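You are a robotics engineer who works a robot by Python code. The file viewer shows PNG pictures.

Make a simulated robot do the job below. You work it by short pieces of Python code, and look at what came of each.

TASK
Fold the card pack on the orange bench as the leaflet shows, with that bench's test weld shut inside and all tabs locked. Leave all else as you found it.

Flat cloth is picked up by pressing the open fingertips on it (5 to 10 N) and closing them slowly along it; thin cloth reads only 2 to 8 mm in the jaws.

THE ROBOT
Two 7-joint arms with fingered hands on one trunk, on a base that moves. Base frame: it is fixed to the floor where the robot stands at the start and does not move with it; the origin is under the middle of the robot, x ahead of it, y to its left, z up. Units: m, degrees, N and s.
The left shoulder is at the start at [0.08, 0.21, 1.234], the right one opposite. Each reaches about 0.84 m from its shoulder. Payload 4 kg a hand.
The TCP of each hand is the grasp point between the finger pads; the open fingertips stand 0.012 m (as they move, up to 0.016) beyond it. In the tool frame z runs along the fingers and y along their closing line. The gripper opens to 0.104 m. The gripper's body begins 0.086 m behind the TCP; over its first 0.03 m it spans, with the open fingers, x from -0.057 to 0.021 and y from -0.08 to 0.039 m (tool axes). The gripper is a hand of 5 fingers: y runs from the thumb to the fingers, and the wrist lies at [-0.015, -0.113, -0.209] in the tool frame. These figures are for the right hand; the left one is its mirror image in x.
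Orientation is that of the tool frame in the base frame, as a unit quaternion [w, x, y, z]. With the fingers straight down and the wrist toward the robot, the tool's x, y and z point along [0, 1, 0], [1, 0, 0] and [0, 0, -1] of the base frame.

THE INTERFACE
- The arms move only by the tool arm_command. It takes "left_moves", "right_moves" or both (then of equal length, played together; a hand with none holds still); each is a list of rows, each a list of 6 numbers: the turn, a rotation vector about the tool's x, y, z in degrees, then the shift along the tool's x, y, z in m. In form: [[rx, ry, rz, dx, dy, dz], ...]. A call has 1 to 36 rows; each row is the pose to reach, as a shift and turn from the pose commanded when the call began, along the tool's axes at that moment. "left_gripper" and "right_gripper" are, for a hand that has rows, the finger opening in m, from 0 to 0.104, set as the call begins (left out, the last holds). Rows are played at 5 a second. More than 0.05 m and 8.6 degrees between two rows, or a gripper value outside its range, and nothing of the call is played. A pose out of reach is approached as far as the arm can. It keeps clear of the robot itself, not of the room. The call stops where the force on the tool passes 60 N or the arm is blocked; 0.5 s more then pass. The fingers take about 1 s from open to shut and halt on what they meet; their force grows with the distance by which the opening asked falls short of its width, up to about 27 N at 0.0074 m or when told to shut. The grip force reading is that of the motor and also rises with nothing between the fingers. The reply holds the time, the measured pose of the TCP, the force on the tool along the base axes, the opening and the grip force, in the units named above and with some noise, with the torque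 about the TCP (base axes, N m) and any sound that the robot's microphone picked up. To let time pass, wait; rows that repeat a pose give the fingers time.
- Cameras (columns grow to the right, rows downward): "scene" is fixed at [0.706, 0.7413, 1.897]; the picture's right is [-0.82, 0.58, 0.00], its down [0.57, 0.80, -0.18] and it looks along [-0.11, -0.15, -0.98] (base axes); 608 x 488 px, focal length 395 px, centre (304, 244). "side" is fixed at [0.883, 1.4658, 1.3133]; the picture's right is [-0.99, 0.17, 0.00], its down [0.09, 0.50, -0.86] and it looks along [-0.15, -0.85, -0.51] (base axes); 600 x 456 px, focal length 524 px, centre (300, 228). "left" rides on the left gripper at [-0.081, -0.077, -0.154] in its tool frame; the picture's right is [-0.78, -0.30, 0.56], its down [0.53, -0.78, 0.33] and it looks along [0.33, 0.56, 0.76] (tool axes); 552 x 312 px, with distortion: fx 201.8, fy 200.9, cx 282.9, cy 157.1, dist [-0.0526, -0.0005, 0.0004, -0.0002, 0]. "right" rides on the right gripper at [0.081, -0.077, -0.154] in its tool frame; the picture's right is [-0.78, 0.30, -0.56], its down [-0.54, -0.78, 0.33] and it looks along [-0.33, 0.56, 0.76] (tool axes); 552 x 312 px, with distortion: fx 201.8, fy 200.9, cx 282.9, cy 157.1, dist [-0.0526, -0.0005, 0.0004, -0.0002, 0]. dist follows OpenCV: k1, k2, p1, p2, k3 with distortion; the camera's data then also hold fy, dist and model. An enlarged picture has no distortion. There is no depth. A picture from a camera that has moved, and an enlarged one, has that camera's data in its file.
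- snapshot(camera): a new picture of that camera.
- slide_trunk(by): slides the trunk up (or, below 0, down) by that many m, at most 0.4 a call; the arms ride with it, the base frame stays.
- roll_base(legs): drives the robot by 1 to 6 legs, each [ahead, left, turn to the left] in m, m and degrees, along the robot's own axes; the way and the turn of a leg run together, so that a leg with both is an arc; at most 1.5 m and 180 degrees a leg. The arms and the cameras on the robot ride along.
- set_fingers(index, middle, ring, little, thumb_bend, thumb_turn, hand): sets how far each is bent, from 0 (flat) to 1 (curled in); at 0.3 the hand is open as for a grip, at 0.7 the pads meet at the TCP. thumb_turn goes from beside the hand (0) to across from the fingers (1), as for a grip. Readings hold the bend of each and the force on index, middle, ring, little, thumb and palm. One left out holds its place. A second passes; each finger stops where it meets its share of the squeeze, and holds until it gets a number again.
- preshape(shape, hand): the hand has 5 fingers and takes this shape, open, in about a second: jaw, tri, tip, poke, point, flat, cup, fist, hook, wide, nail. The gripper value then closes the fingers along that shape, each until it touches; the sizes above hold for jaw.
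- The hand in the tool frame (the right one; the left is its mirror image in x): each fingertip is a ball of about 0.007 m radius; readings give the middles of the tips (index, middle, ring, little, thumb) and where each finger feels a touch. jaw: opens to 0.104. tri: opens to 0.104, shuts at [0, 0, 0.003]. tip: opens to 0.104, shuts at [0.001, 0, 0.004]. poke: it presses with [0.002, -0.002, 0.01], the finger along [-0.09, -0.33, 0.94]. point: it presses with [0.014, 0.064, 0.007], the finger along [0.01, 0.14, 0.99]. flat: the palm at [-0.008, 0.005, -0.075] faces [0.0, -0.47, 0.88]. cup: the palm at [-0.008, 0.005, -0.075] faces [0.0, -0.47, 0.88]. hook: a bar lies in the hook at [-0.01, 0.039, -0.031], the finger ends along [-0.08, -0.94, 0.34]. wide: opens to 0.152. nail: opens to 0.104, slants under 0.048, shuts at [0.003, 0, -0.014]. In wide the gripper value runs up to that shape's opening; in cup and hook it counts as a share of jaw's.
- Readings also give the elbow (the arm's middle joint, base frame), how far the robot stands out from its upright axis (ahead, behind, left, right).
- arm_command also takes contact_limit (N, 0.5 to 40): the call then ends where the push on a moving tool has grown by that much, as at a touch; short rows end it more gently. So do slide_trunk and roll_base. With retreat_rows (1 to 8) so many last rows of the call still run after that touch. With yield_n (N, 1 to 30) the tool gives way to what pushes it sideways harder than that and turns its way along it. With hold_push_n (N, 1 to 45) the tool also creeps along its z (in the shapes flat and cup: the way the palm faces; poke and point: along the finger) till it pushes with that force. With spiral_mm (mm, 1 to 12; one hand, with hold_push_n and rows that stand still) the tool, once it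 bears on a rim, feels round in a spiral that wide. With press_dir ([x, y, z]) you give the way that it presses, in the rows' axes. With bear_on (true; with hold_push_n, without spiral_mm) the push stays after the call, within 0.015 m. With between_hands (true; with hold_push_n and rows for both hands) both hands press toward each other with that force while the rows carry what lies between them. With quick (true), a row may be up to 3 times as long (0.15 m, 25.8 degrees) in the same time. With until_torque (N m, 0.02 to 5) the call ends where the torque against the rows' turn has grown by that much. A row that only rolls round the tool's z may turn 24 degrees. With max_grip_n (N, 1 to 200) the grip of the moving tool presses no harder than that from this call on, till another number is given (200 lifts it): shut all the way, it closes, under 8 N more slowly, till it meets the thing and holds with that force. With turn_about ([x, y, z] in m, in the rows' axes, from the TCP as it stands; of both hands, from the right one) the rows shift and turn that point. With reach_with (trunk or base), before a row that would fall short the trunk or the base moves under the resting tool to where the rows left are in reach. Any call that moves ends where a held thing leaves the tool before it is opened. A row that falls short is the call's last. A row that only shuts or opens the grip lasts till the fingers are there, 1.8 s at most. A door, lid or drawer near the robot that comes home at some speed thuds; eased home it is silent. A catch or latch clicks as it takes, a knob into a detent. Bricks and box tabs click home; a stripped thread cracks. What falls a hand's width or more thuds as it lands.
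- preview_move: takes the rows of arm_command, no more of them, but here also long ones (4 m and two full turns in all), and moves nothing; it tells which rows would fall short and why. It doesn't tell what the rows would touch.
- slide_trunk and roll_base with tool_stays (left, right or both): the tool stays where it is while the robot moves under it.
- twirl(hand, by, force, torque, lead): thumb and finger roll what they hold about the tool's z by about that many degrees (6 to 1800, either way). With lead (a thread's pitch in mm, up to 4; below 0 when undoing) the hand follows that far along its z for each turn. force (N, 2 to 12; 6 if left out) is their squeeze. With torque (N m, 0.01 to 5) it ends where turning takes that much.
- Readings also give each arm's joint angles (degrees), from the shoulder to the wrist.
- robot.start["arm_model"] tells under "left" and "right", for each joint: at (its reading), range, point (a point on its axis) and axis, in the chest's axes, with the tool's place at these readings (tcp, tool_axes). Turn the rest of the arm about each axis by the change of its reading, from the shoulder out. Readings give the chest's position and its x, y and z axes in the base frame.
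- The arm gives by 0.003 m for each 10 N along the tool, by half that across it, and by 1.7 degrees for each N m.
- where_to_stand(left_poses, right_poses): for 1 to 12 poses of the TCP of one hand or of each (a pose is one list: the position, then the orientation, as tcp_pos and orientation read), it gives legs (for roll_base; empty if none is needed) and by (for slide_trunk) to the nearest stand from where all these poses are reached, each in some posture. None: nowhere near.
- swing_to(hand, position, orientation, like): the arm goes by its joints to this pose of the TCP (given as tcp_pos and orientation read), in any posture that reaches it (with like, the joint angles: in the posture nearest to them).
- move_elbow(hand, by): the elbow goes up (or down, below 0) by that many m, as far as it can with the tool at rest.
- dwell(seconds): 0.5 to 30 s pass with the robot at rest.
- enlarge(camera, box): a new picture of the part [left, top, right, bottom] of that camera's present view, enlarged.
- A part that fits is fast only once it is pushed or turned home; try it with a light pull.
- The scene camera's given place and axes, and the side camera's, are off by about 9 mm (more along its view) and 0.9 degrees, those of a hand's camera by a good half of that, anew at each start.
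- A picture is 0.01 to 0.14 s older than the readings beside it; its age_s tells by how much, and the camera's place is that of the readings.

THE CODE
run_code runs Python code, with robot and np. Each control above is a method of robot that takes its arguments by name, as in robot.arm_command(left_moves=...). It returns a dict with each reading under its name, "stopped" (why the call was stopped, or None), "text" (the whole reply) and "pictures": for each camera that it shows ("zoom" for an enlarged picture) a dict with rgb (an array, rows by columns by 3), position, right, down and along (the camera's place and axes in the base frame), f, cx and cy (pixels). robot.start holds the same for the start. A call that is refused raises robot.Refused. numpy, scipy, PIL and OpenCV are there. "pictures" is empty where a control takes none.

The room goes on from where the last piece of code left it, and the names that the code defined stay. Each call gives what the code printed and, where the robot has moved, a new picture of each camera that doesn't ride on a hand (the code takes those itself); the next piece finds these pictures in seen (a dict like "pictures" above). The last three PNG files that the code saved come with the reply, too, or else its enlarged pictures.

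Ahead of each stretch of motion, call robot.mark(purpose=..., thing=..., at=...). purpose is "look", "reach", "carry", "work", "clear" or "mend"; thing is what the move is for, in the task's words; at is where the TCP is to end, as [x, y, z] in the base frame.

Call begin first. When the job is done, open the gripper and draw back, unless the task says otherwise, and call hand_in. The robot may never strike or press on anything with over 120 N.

Request:
begin()

```text
The code runs in /workdir/runs/start0.
time: 0.0
left_tcp_pos: [0.2736, 0.3667, 0.9414]
left_orientation: [-0.001, 0.707, 0.708, -0.001]
left_ft_force: [0.8, 0.5, 0.2]
left_torque: [0.03, -0.04, -0.02]
left_grip_width: 0.1036
left_grasp_force: 0.1
left_shape: jaw
left_bend: [0.3, 0.3, 0.3, 0.3, 0.3, 0.97]
left_finger forces: [0.0, 0.1, 0.0, 0.0, 0.1, 0.1]
left_fingertips: [[-0.0057, 0.0576, 0.0036], [0.0109, 0.0593, 0.0043], [0.0279, 0.0596, -0.0005], [0.0434, 0.0572, -0.0192], [-0.0003, -0.0593, 0.0013]]
left_joint angles: [29.1, 0.4, 36.7, 132.4, 35.9, -111.2, -46.0]
left_elbow: [0.0746, 0.1932, 0.9351]
right_tcp_pos: [0.6002, 0.0588, 1.013]
right_orientation: [0.0, 0.707, 0.707, -0.001]
right_ft_force: [0.4, 0.3, 0.5]
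right_torque: [0.02, 0.0, -0.01]
right_grip_width: 0.1036
right_grasp_force: 0.0
right_shape: jaw
right_bend: [0.3, 0.3, 0.3, 0.3, 0.3, 0.97]
right_finger forces: [0.0, 0.1, 0.0, 0.1, 0.0, 0.0]
right_fingertips: [[0.0065, 0.0575, 0.0033], [-0.0111, 0.0588, 0.0044], [-0.0282, 0.0592, 0.0001], [-0.0429, 0.0567, -0.0188], [0.0002, -0.0588, 0.0019]]
right_joint angles: [-11.8, 61.1, -38.7, 67.5, 9.4, -91.4, 44.8]
right_elbow: [0.3315, -0.1714, 1.0752]
trunk travel left (down, up): [-0.609, 0.231]
robot x, y, heading: [-0.0, -0.0017, 0.1]
stands out: [0.676, 0.27, 0.432, 0.285]
chest position: [0.0024, 0.0026, 1.2337]
chest axes: [[1.0, 0.0, -0.0022], [0.0, 1.0, -0.0009], [0.0022, 0.0009, 1.0]]
at 0 s; pictures: scene, side
```

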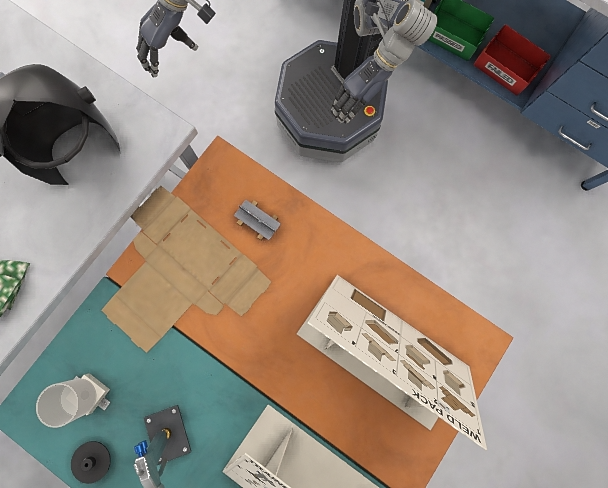

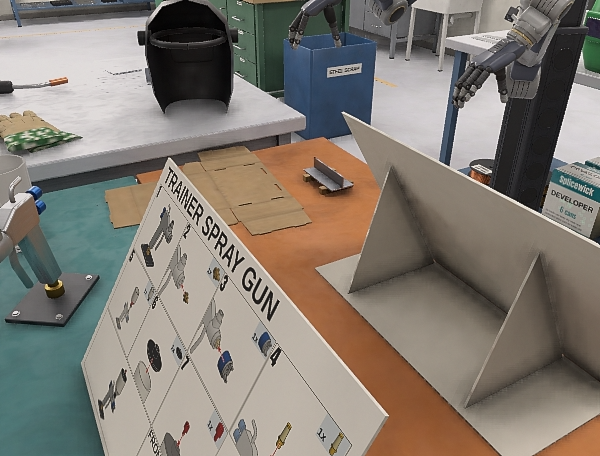

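```python
from PIL import Image
import os
print(os.getcwd())
def save(p,name,scale=1):
    im=Image.fromarray(np.asarray(p['rgb']).astype(np.uint8))
    if scale!=1: im=im.resize((int(im.width*scale),int(im.height*scale)),Image.LANCZOS)
    im.save(name)
r=robot.enlarge(camera='scene',box=[290,260,500,460]); z=r['pictures']['zoom']; print({k:v for k,v in z.items() if k!='rgb'}, z['rgb'].shape)
save(z,'leaf.png')
r=robot.snapshot(camera='left'); save(r['pictures']['left'],'l.png',2); print({k:v for k,v in r['pictures']['left'].items() if k!='rgb'})
r=robot.snapshot(camera='right'); save(r['pictures']['right'],'r.png',2); print({k:v for k,v in r['pictures']['right'].items() if k!='rgb'})
print(robot.start.keys())
print(robot.start['arm_model'])
```

```text
/workdir/runs/start0
{'position': array([0.706 , 0.7413, 1.897 ]), 'right': array([-0.8159,  0.5782,  0.    ]), 'down': array([ 0.5683,  0.8019, -0.1842]), 'along': array([-0.1065, -0.1503, -0.9829]), 'f': 964.6, 'cx': 82.0, 'cy': -39.0, 'age_s': 0.106} (488, 608, 3)
{'position': array([0.1956, 0.2859, 1.0959]), 'right': array([-0.2962, -0.7763, -0.5565]), 'down': array([-0.7779,  0.5341, -0.3309]), 'along': array([ 0.5542,  0.3349, -0.7621]), 'f': 201.8, 'cx': 282.9, 'cy': 157.1, 'fy': 200.9, 'dist': array([-0.0526, -0.0005,  0.0004, -0.0002,  0.    ]), 'model': 'radial', 'age_s': 0.048}
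{'position': array([0.5219, 0.1386, 1.168 ]), 'right': array([ 0.2978, -0.7752,  0.5571]), 'down': array([-0.7772, -0.5357, -0.33  ]), 'along': array([ 0.5543, -0.3347, -0.762 ]), 'f': 201.8, 'cx': 282.9, 'cy': 157.1, 'fy': 200.9, 'dist': array([-0.0526, -0.0005,  0.0004, -0.0002,  0.    ]), 'model': 'radial', 'age_s': 0.024}
dict_keys(['stopped', 'text', 'time', 'left_tcp_pos', 'left_orientation', 'left_ft_force', 'left_torque', 'left_grip_width', 'left_grasp_force', 'left_shape', 'left_bend', 'left_finger forces', 'left_fingertips', 'left_joint angles', 'left_elbow', 'right_tcp_pos', 'right_orientation', 'right_ft_force', 'right_torque', 'right_grip_width', 'right_grasp_force', 'right_shape', 'right_bend', 'right_finger forces', 'right_fingertips', 'right_joint angles', 'right_elbow', 'trunk travel left (down, up)', 'robot x, y, heading', 'stands out', 'chest position', 'chest axes', 'pictures', 'arm_model'])
{'left': {'at': [29.1, 0.42, 36.7, 132.43, 35.87, -111.21, -46.04], 'range': [[-107.0, 107.0], [-66.0, 124.0], [-147.0, 147.0], [2.0, 147.0], [-164.0, 164.0], [-115.0, 115.0], [-172.0, 172.0]], 'point': [[0.0771, 0.2089, 0.0704], [0.0773, 0.2089, 0.0004], [0.0781, 0.2093, -0.0895], [0.0717, 0.192, -0.2997], [0.0945, 0.244, -0.2197], [0.1551, 0.3807, -0.081], [0.1974, 0.3808, -0.1367]], 'axis': [[-0.0022, -0.0009, 1.0], [0.4863, -0.8738, 0.0003], [-0.0086, -0.0045, 1.0], [0.9121, -0.41, 0.006], [-0.2968, -0.6702, -0.6802], [0.5734, -0.6947, 0.4344], [-0.6046, -0.0009, 0.7966]], 'slides': [False, False, False, False, False, False, False], 'tcp': [0.2693, 0.366, -0.2898], 'tool_axes': [[0.0, 1.0, 0.0012], [1.0, 0.0, 0.0035], [0.0035, 0.0012, -1.0]]}, 'right': {'at': [-11.78, 61.14, -38.72, 67.46, 9.39, -91.36, 44.82], 'range': [[-107.0, 107.0], [-66.0, 124.0], [-147.0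, 147.0], [2.0, 147.0], [-164.0, 164.0], [-115.0, 115.0], [-172.0, 172.0]], 'point': [[0.0772, -0.2111, 0.0701], [0.0773, -0.2111, 0.0001], [0.1546, -0.1949, -0.0432], [0.33, -0.1711, -0.1578], [0.3688, -0.1015, -0.1007], [0.4811, 0.0423, -0.0093], [0.5234, 0.0424, -0.0651]], 'axis': [[0.0022, 0.0009, -1.0], [0.2041, -0.979, -0.0004], [0.8584, 0.1792, -0.4806], [0.4536, -0.7026, 0.5483], [0.5502, 0.7047, 0.4479], [0.562, -0.7093, 0.4256], [0.6045, 0.0008, -0.7966]], 'slides': [False, False, False, False, False, False, False], 'tcp': [0.5952, 0.0575, -0.2181], 'tool_axes': [[-0.0006, 1.0, 0.0006], [1.0, 0.0006, 0.0033], [0.0033, 0.0006, -1.0]]}}
at 0 s; pictures: leaf.png, l.png, r.png
```

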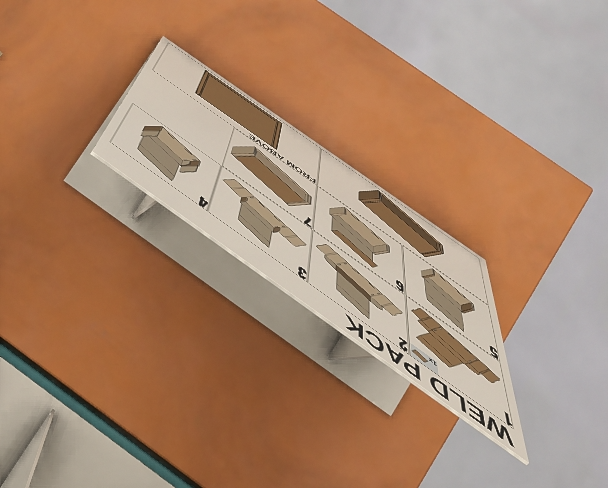

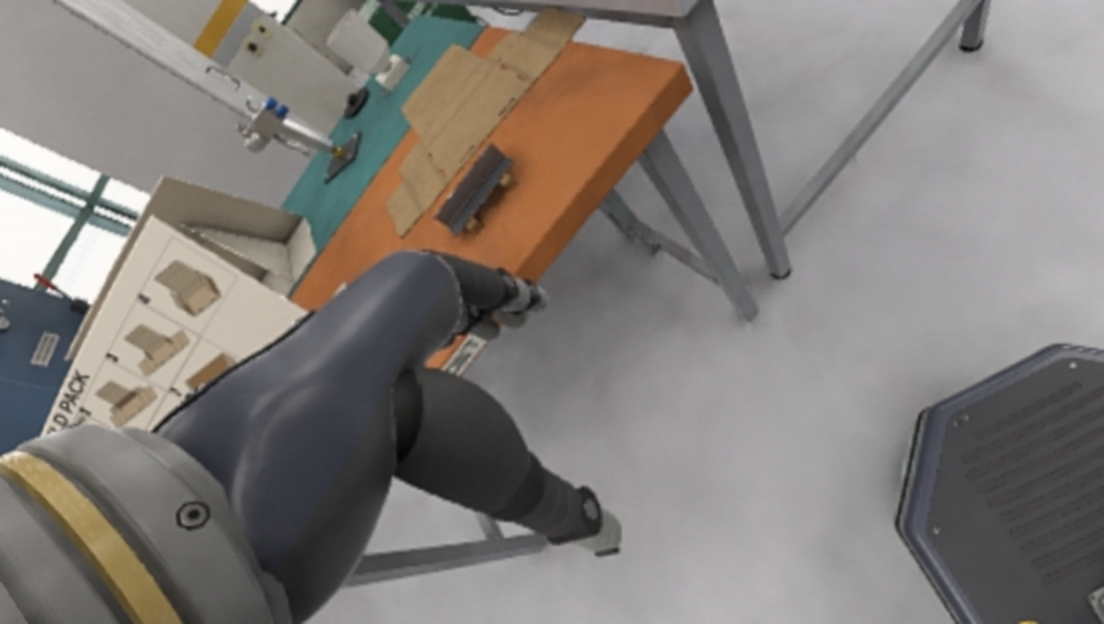

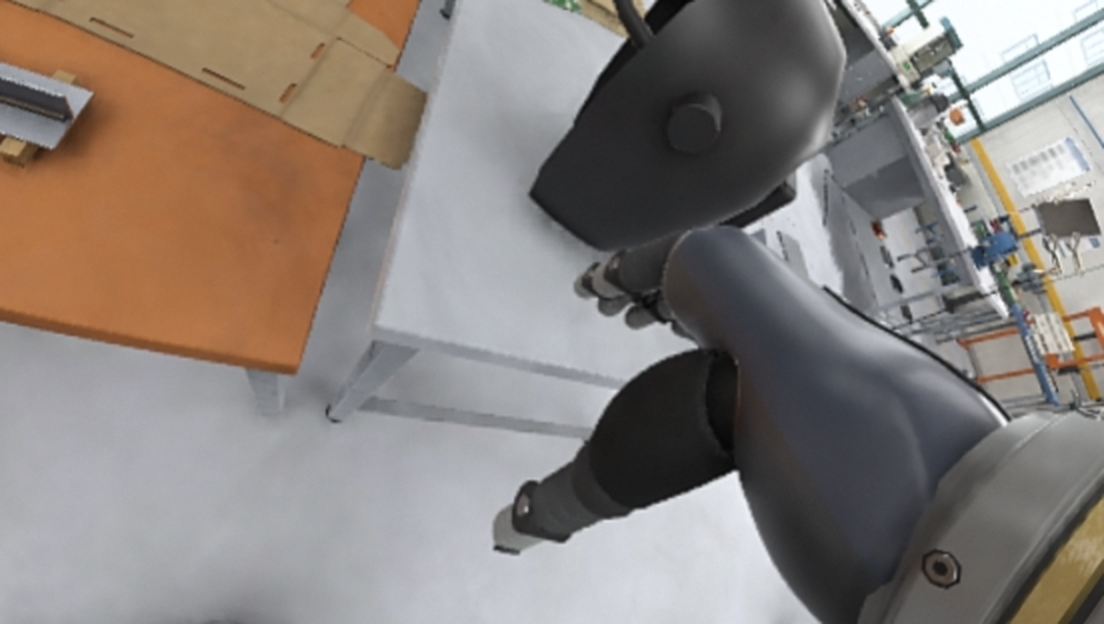

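```python
import cv2
def zoom(cam,box):
    r=robot.enlarge(camera=cam,box=[float(b) for b in box]); return r['pictures']['zoom']
# mosaic at 6x of scene
def mosaic(cam,box,S=6,W=608,H=488):
    x0,y0,x1,y1=box
    tw,th=W/S,H/S
    out=np.zeros((int((y1-y0)*S),int((x1-x0)*S),3),np.uint8)
    base=robot.start['pictures'][cam] if cam in robot.start['pictures'] else None
    y=y0
    while y<y1:
        x=x0
        while x<x1:
            xx=min(x,W-tw); yy=min(y,H-th)
            z=zoom(cam,[xx,yy,xx+tw,yy+th])
            s=z['f']/base['f']
            # pixel mapping
            M=np.array([[S/s,0,(base['cx']-x0)*S-z['cx']*S/s],[0,S/s,(base['cy']-y0)*S-z['cy']*S/s]])
            w=cv2.warpAffine(np.asarray(z['rgb']),M,(out.shape[1],out.shape[0]),flags=cv2.INTER_CUBIC)
            m=cv2.warpAffine(np.ones(z['rgb'].shape[:2],np.uint8),M,(out.shape[1],out.shape[0]),flags=cv2.INTER_NEAREST)
            m=cv2.erode(m,np.ones((5,5),np.uint8))
            out[m>0]=w[m>0]
            x+=tw-2
        y+=th-2
    return out
ml=mosaic('scene',[295,265,495,455])
Image.fromarray(ml).save('leafm.png')
print(ml.shape)
```

```text
(1140, 1200, 3)
at 0 s; pictures: leafm.png
```

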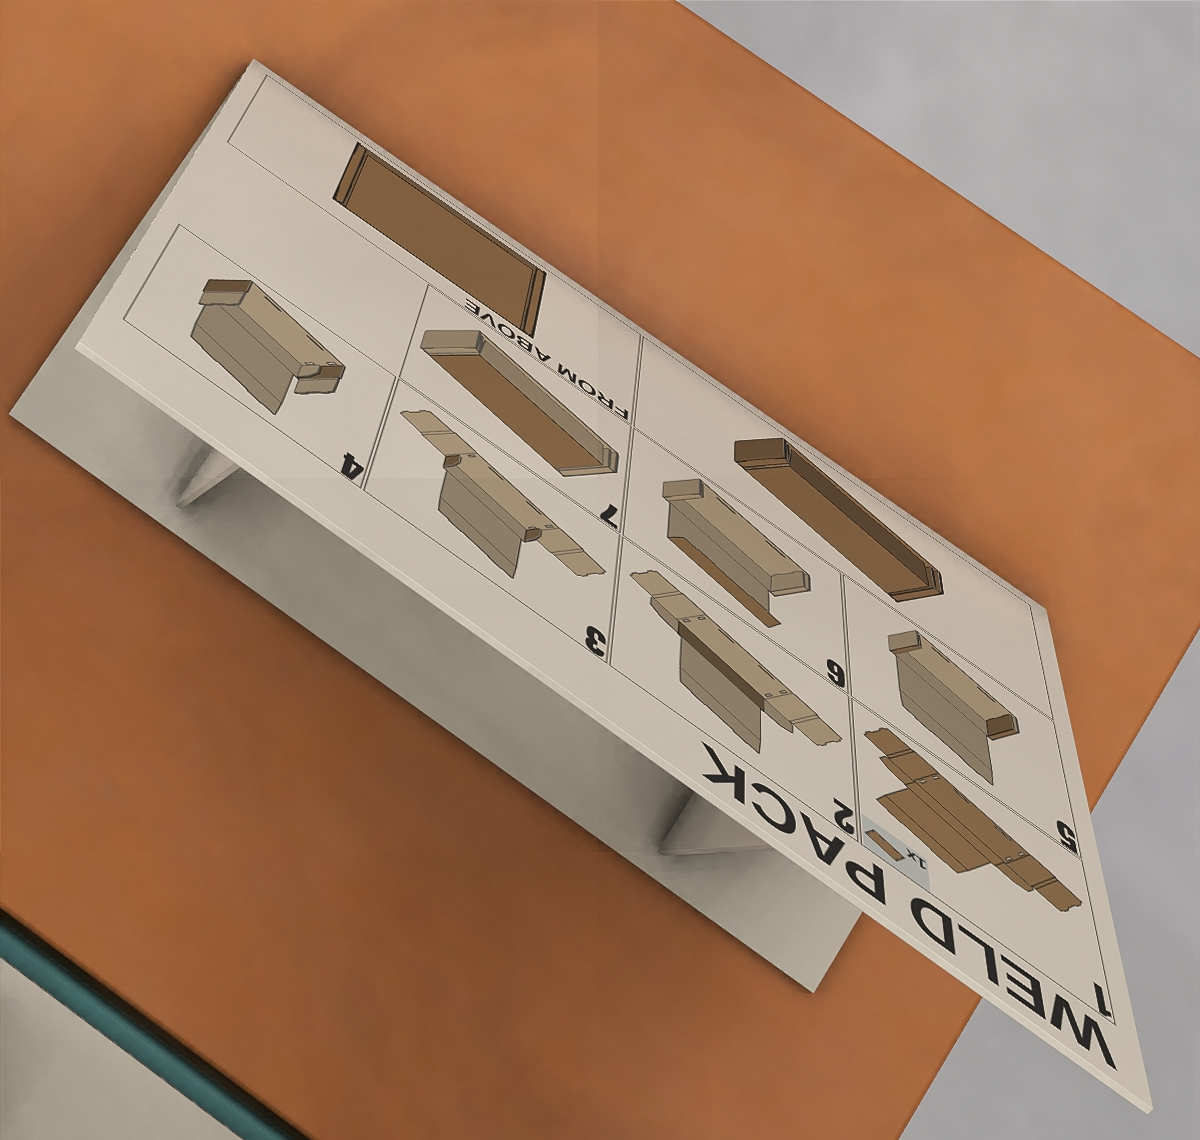

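```python
src=np.float32([[1153,1106],[79,343],[254,59],[1046,609]])
Wd,Hd=1800,1500
dst=np.float32([[0,0],[Wd,0],[Wd,Hd],[0,Hd]])
Hm=cv2.getPerspectiveTransform(src,dst)
rect=cv2.warpPerspective(ml,Hm,(Wd,Hd),flags=cv2.INTER_CUBIC)
Image.fromarray(rect).save('leafr.png')
mb=mosaic('scene',[90,170,300,360])
Image.fromarray(mb).save('blank.png')
```

```text
at 0 s; pictures: leafr.png, blank.png
```

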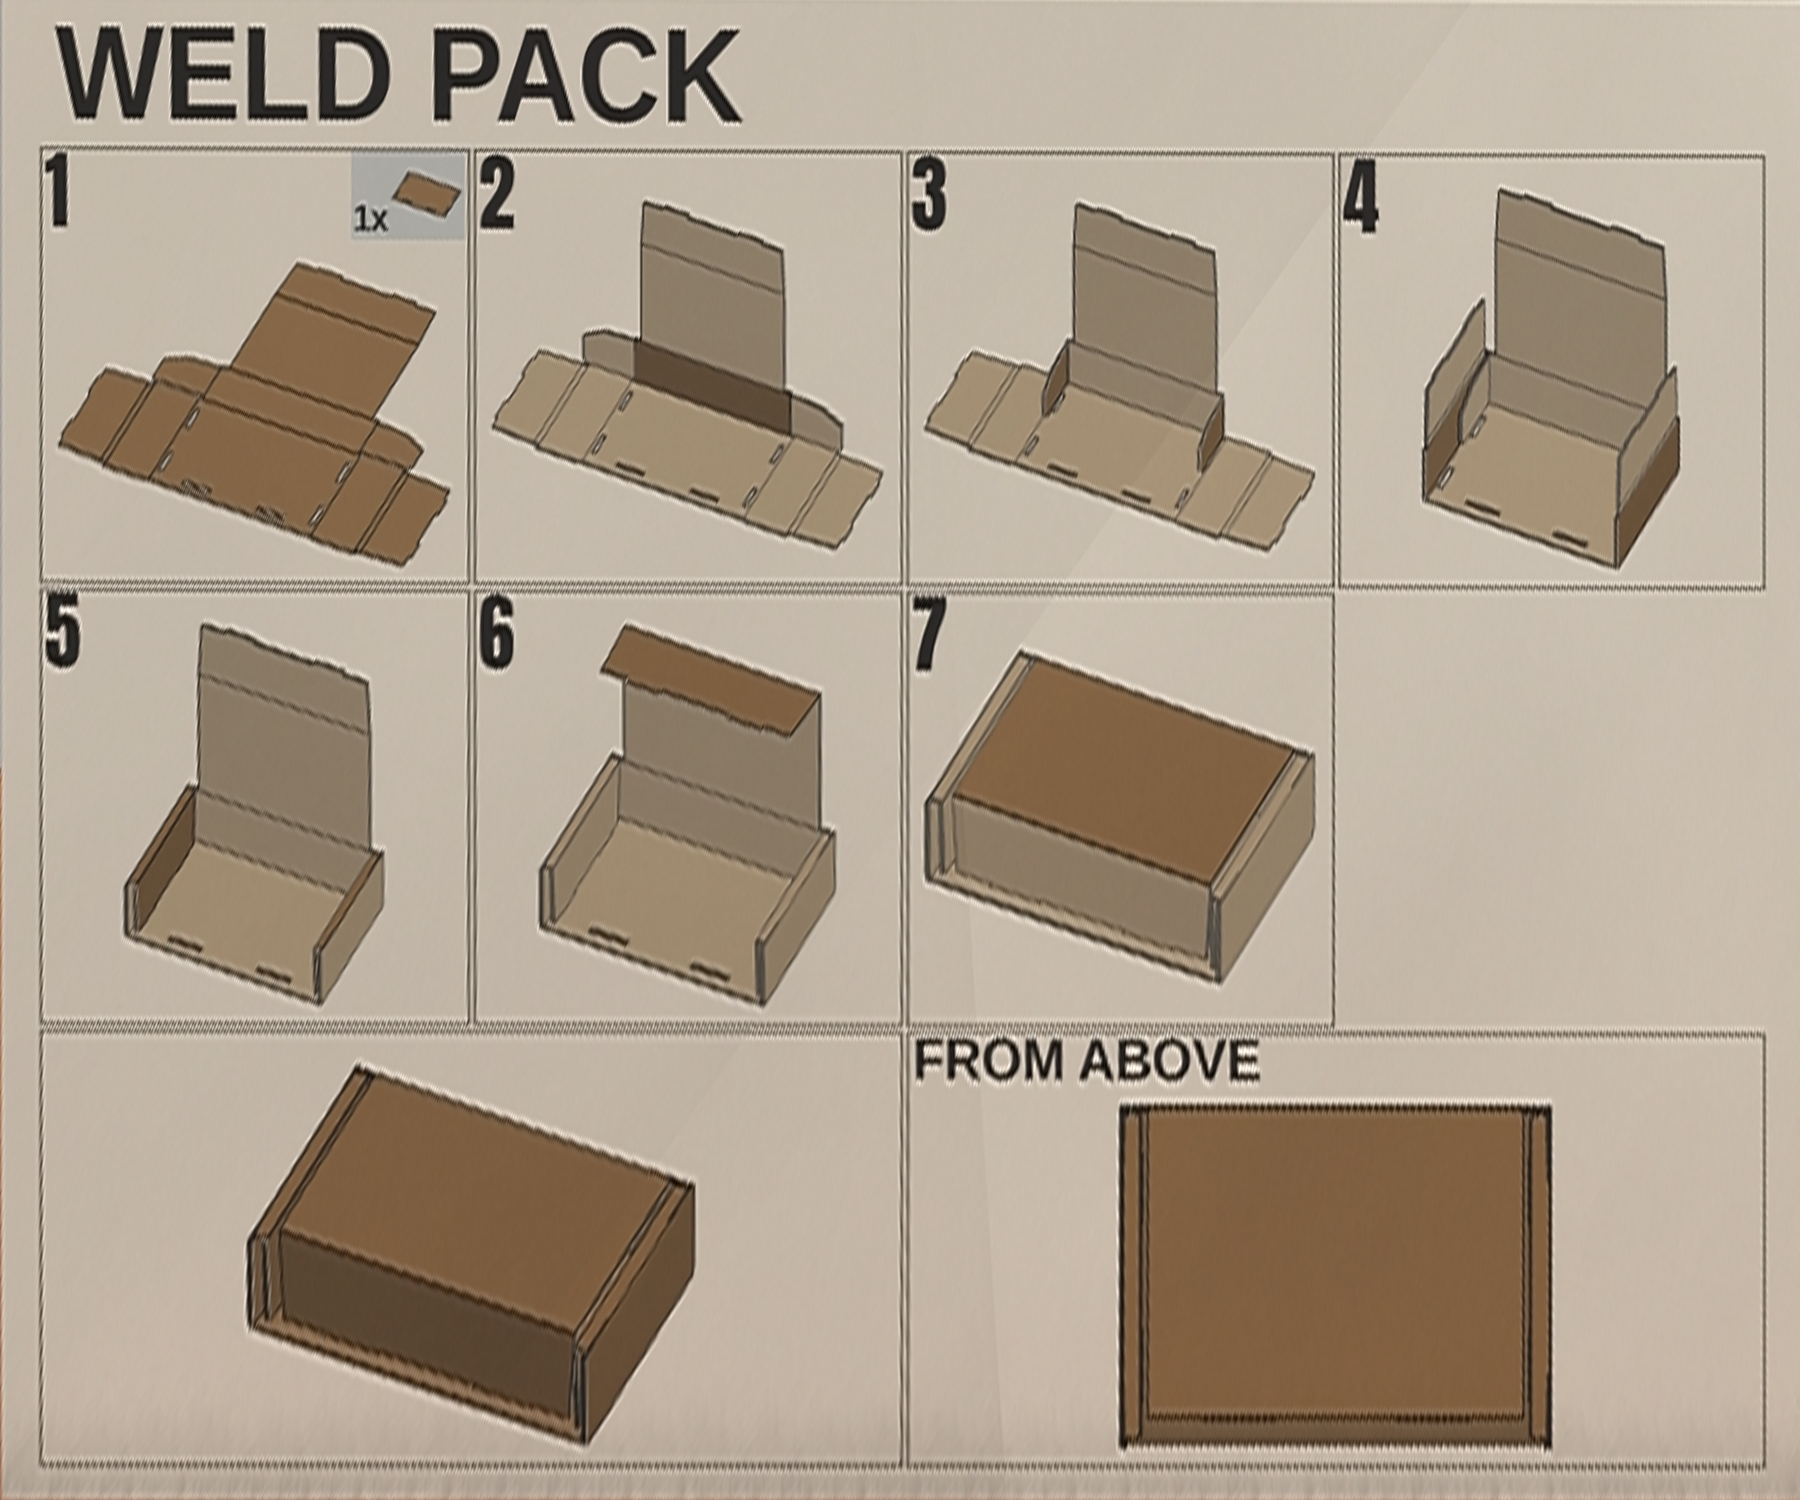

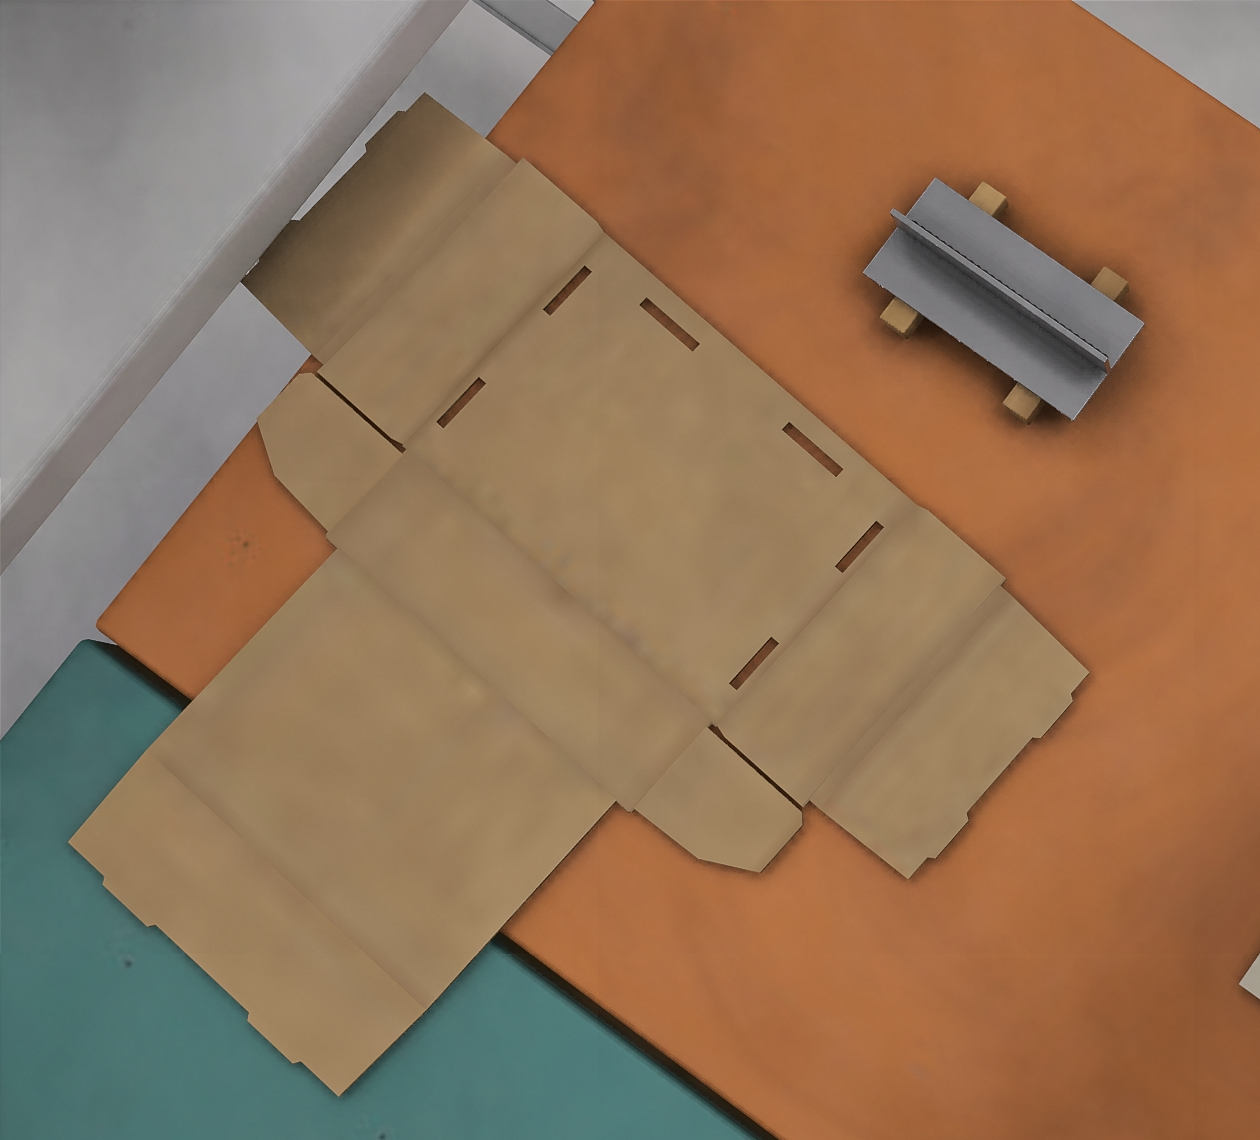

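```python
ms=mosaic('side',[90,130,370,250],S=6,W=600,H=456)
Image.fromarray(ms).save('side.png')
zr=zoom('right',[0,0,230,130]); save(zr,'zr.png',2); print({k:v for k,v in zr.items() if k!='rgb'})
zl=zoom('left',[160,0,360,140]); save(zl,'zl.png',2); print({k:v for k,v in zl.items() if k!='rgb'})
```

```text
{'position': array([0.5219, 0.1386, 1.168 ]), 'right': array([ 0.2978, -0.7752,  0.5571]), 'down': array([-0.7772, -0.5357, -0.33  ]), 'along': array([ 0.5543, -0.3347, -0.762 ]), 'f': 341.1, 'cx': 641.7, 'cy': 359.8, 'age_s': 0.024}
{'position': array([0.1956, 0.2859, 1.0959]), 'right': array([-0.2962, -0.7763, -0.5565]), 'down': array([-0.7779,  0.5341, -0.3309]), 'along': array([ 0.5542,  0.3349, -0.7621]), 'f': 421.0, 'cx': 327.9, 'cy': 350.2, 'age_s': 0.048}
at 0 s; pictures: side.png, zr.png, zl.png
```

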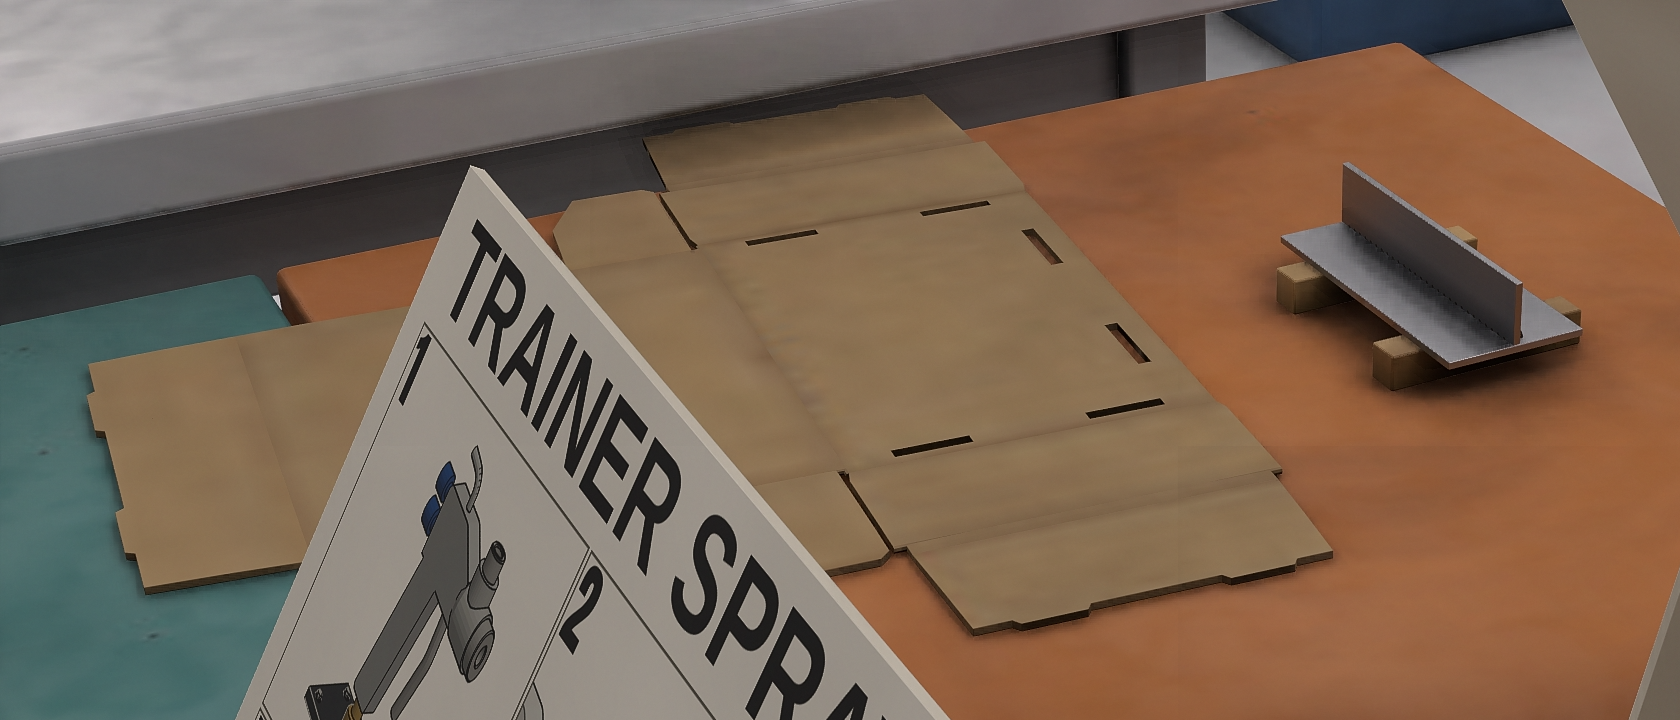

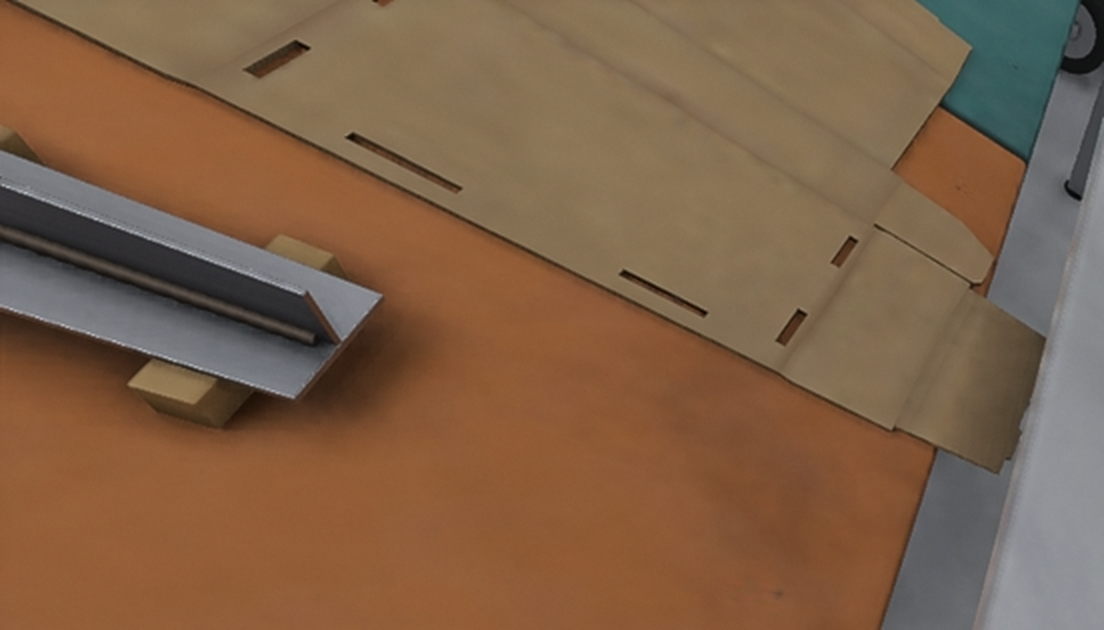

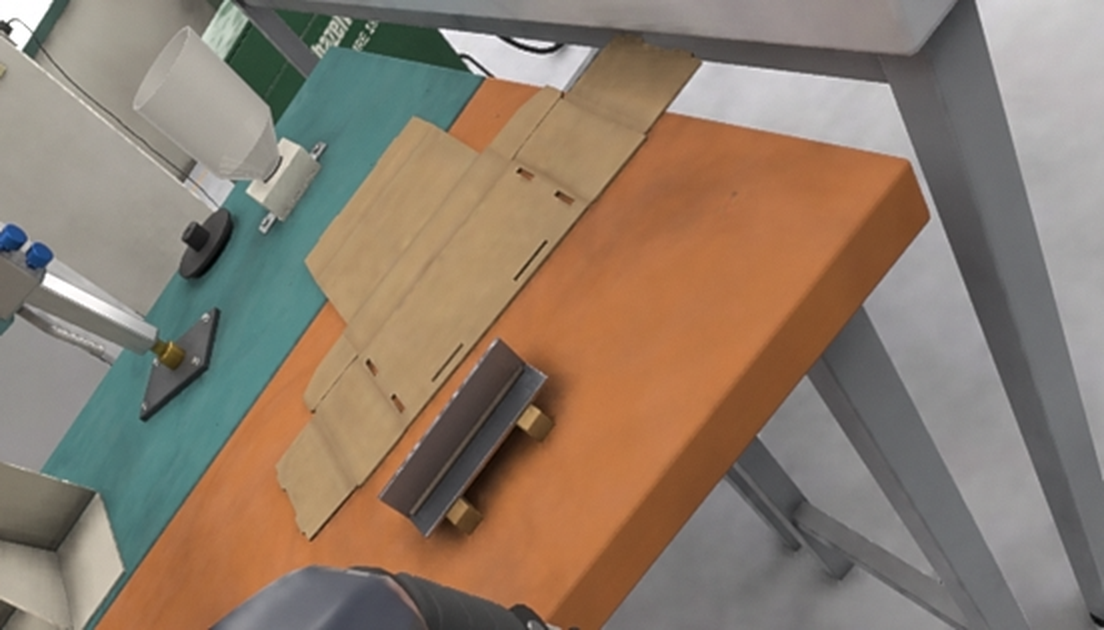

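```python
from scipy.spatial.transform import Rotation as Rot
from scipy.optimize import least_squares
np.set_printoptions(precision=4,suppress=True,linewidth=160)
def cam_of(p,scale=1,off=(0,0)):
    R=np.array([p['right'],p['down'],p['along']],float)
    U,_,Vt=np.linalg.svd(R); R=U@Vt
    return dict(pos=np.array(p['position'],float),R=R,f=p['f']*scale,cx=(p['cx']-off[0])*scale,cy=(p['cy']-off[1])*scale)
SC=robot.start['pictures']['scene']; SD=robot.start['pictures']['side']
cams=dict(sc=cam_of(SC,6,(90,170)),sd=cam_of(SD,6,(90,130)),r=cam_of(zr,2),l=cam_of(zl,2))
def proj(c,X):
    q=(np.asarray(X,float)-c['pos'])@c['R'].T
    return np.stack([c['cx']+c['f']*q[...,0]/q[...,2],c['cy']+c['f']*q[...,1]/q[...,2]],-1)
def ray(c,uv):
    d=np.array([(uv[0]-c['cx'])/c['f'],(uv[1]-c['cy'])/c['f'],1.0])@c['R']; return d/np.linalg.norm(d)
def onz(c,uv,z):
    d=ray(c,uv); return c['pos']+d*(z-c['pos'][2])/d[2]
def tri(lst):
    A=np.zeros((3,3));b=np.zeros(3)
    for c,uv in lst:
        d=ray(c,uv);P=np.eye(3)-np.outer(d,d);A+=P;b+=P@c['pos']
    return np.linalg.solve(A,b)
obs={
'A':dict(sc=(425,93),sd=(925,95),r=(999,470),l=(701,60)),
'B':dict(sc=(522,158),sd=(988,142),r=(893,429),l=(646,133)),
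'C':dict(sc=(1089,672),sd=(1333,553),l=(311,539)),
'D':dict(sc=(908,879),sd=(973,630),l=(277,468)),
'E':dict(sc=(68,842),sd=(89,364),r=(971,47),l=(416,117)),
'F':dict(sc=(339,1096),sd=(146,588),l=(305,260)),
's1':dict(sc=(567,290),sd=(955,208),r=(792,327),l=(564,197)),
's2':dict(sc=(461,402),sd=(782,237),r=(844,251),l=(525,174)),
's3':dict(sc=(669,324),sd=(1042,246),r=(663,293),l=(530,260)),
's4':dict(sc=(812,449),sd=(1127,342),r=(404,162),l=(447,362)),
's5':dict(sc=(859,547),sd=(1125,408),r=(277,59),l=(397,403)),
's6':dict(sc=(754,663),sd=(932,446),l=(371,367)),
'w1':dict(sc=(863,272),sd=(1281,237),r=(383,295)),
'w2':dict(sc=(935,178),r=(296,398),l=(548,375)),
'w3':dict(sc=(1144,323),sd=(1582,328),l=(427,535)),
'w4':dict(sc=(1075,419),sd=(1451,363)),
'wt1':dict(sc=(893,211),sd=(1346,163),r=(307,291),l=(498,339)),
'wt2':dict(sc=(1108,362),sd=(1519,284),l=(381,497)),
'tc':dict(sc=((217.5-90)*6,(135.5-170)*6),sd=(1400,43),l=(908,158)),
'tb':dict(sc=(97,625),sd=(277,270),r=(1026,163),l=(485,78)),
}
for k,o in obs.items():
    X=tri([(cams[c],uv) for c,uv in o.items()]); print(k,X,[np.round(proj(cams[c],X)-uv) for c,uv in o.items()])
```

```text
A [0.8139 0.2127 0.8143] [array([34.,  9.]), array([-8., 18.]), array([ 3., -2.]), array([  3., -34.])]
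B [0.793  0.2656 0.8143] [array([33.,  7.]), array([-10.,  16.]), array([ 2., -2.]), array([  3., -30.])]
C [0.7129 0.6164 0.8116] [array([25., -1.]), array([ 0., 18.]), array([ -0., -19.])]
D [0.8307 0.6473 0.8123] [array([29., -1.]), array([-1., 22.]), array([ -1., -21.])]
E [1.1259 0.4189 0.8151] [array([40.,  1.]), array([-15.,  21.]), array([-1., -1.]), array([ -2., -26.])]
F [1.0845 0.5825 0.8156] [array([37., -2.]), array([-13.,  20.]), array([ -2., -20.])]
s1 [0.8104 0.3321 0.8143] [array([32.,  6.]), array([-5., 18.]), array([ 3., -3.]), array([  1., -28.])]
s2 [0.8786 0.3495 0.8145] [array([34.,  6.]), array([-7., 19.]), array([ 2., -2.]), array([  0., -28.])]
s3 [0.7803 0.3732 0.8144] [array([32.,  6.]), array([-4., 18.]), array([ 4., -2.]), array([  1., -27.])]
s4 [0.7586 0.4602 0.8143] [array([29.,  3.]), array([-2., 18.]), array([5., 0.]), array([ -0., -24.])]
s5 [0.766  0.5105 0.8139] [array([29.,  2.]), array([-1., 18.]), array([ 3., -1.]), array([ -0., -23.])]
s6 [0.8344 0.5277 0.8142] [array([30.,  3.]), array([-4., 19.]), array([ -1., -23.])]
w1 [0.6949 0.4027 0.8321] [array([18., -4.]), array([-8., -0.]), array([19., -3.])]
w2 [0.6432 0.3901 0.8216] [array([26., 13.]), array([16.,  5.]), array([  4., -20.])]
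w3 [0.6012 0.4996 0.8264] [array([23., -0.]), array([ 1., 16.]), array([  0., -23.])]
w4 [0.6572 0.5146 0.8312] [array([10., -4.]), array([-14.,  -1.])]
wt1 [0.667  0.3989 0.851 ] [array([27.,  5.]), array([-1., 18.]), array([3., 0.]), array([  0., -29.])]
wt2 [0.6274 0.5098 0.8494] [array([22., -1.]), array([ 1., 18.]), array([ -1., -23.])]
tc [0.6004 0.1745 0.8107] [array([27., 10.]), array([-6., 15.]), array([  9., -41.])]
tb [1.0687 0.3417 0.8122] [array([38.,  6.]), array([-13.,  19.]), array([-2., -5.]), array([  2., -28.])]
at 0 s; pictures: none, as the robot has not moved
```

```python
def qR(q): return Rot.from_quat([q[1],q[2],q[3],q[0]]).as_matrix()
def tips(st,h):
    R=qR(st[h+'_orientation']); return np.array(st[h+'_tcp_pos'])+np.array(st[h+'_fingertips'])@R.T
st=robot.start
from PIL import ImageDraw
def overlay(img,c,pts,col=(255,0,0),r=3):
    im=Image.fromarray(img) if isinstance(img,np.ndarray) else img
    d=ImageDraw.Draw(im)
    for p in np.atleast_2d(proj(c,pts)):
        d.ellipse([p[0]-r,p[1]-r,p[0]+r,p[1]+r],outline=col)
    return im
z1=zoom('scene',[115,0,215,81]); z2=zoom('scene',[300,55,400,136]); z3=zoom('side',[270,0,370,76]); z4=zoom('side',[430,45,530,121])
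ims=[overlay(np.asarray(z1['rgb']),cam_of(z1),tips(st,'right')),overlay(np.asarray(z2['rgb']),cam_of(z2),tips(st,'left')),overlay(np.asarray(z3['rgb']),cam_of(z3),tips(st,'right')),overlay(np.asarray(z4['rgb']),cam_of(z4),tips(st,'left'))]
W=Image.new('RGB',(1216,976))
for i,im in enumerate(ims): W.paste(im,((i%2)*608,(i//2)*488))
W.save('hands.png')
for z,h in ((z1,'right'),(z2,'left'),(z3,'right'),(z4,'left')): print(proj(cam_of(z),tips(st,h)))
```

```text
[[286.3859 482.0399]
 [262.2513 453.6799]
 [235.9015 417.2336]
 [204.7947 358.5014]
 [515.8986 322.076 ]]
[[223.7487 357.3745]
 [243.0144 388.9117]
 [266.7124 413.4376]
 [297.2491 416.7458]
 [445.4409 221.7453]]
[[143.907  326.7786]
 [134.6585 320.7512]
 [127.6569 302.5422]
 [127.6572 251.7072]
 [399.8699 310.2613]]
[[146.2476 384.9324]
 [160.1672 400.3415]
 [180.6035 401.9695]
 [212.6238 365.1309]
 [436.7327 366.5616]]
at 0 s; pictures: hands.png
```

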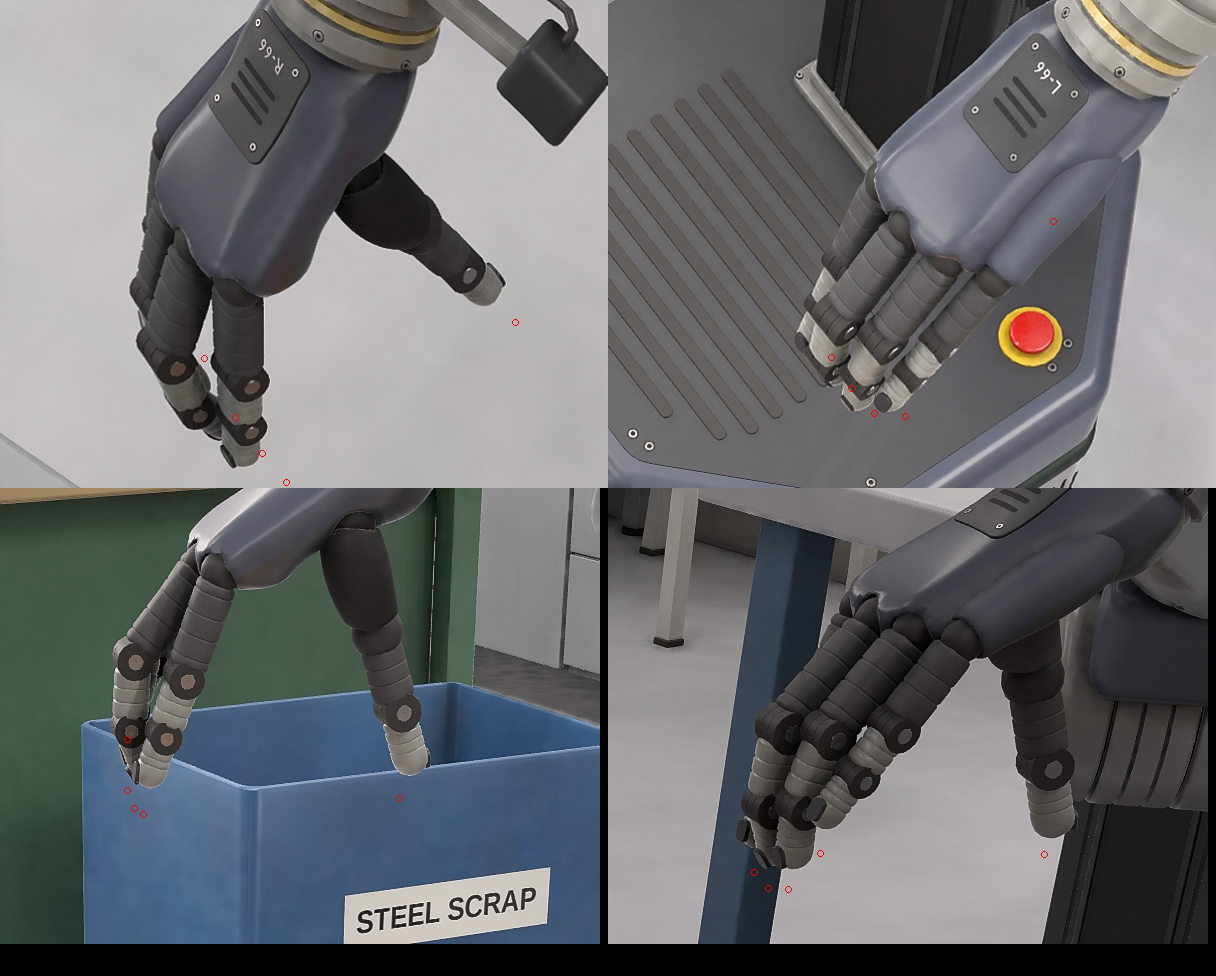

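```python
z5=zoom('right',[200,110,420,300]); z6=zoom('left',[130,110,350,300])
ims=[overlay(np.asarray(z5['rgb']),cam_of(z5),tips(st,'right')),overlay(np.asarray(z6['rgb']),cam_of(z6),tips(st,'left'))]
W=Image.new('RGB',(1104,312))
for i,im in enumerate(ims): W.paste(im,(i*552,0))
W=W.resize((2208,624),Image.LANCZOS);W.save('hands2.png')
for z,h in ((z5,'right'),(z6,'left')): print(proj(cam_of(z,2),tips(st,h)))
```

```text
[[484.6475 112.3068]
 [521.0223 137.9315]
 [563.5313 158.4087]
 [629.607  168.8761]
 [378.923  471.2957]]
[[667.9492 115.8539]
 [633.1405 138.4289]
 [590.3081 158.3544]
 [523.2429 169.8314]
 [772.5778 473.9065]]
at 0 s; pictures: none, as the robot has not moved
```

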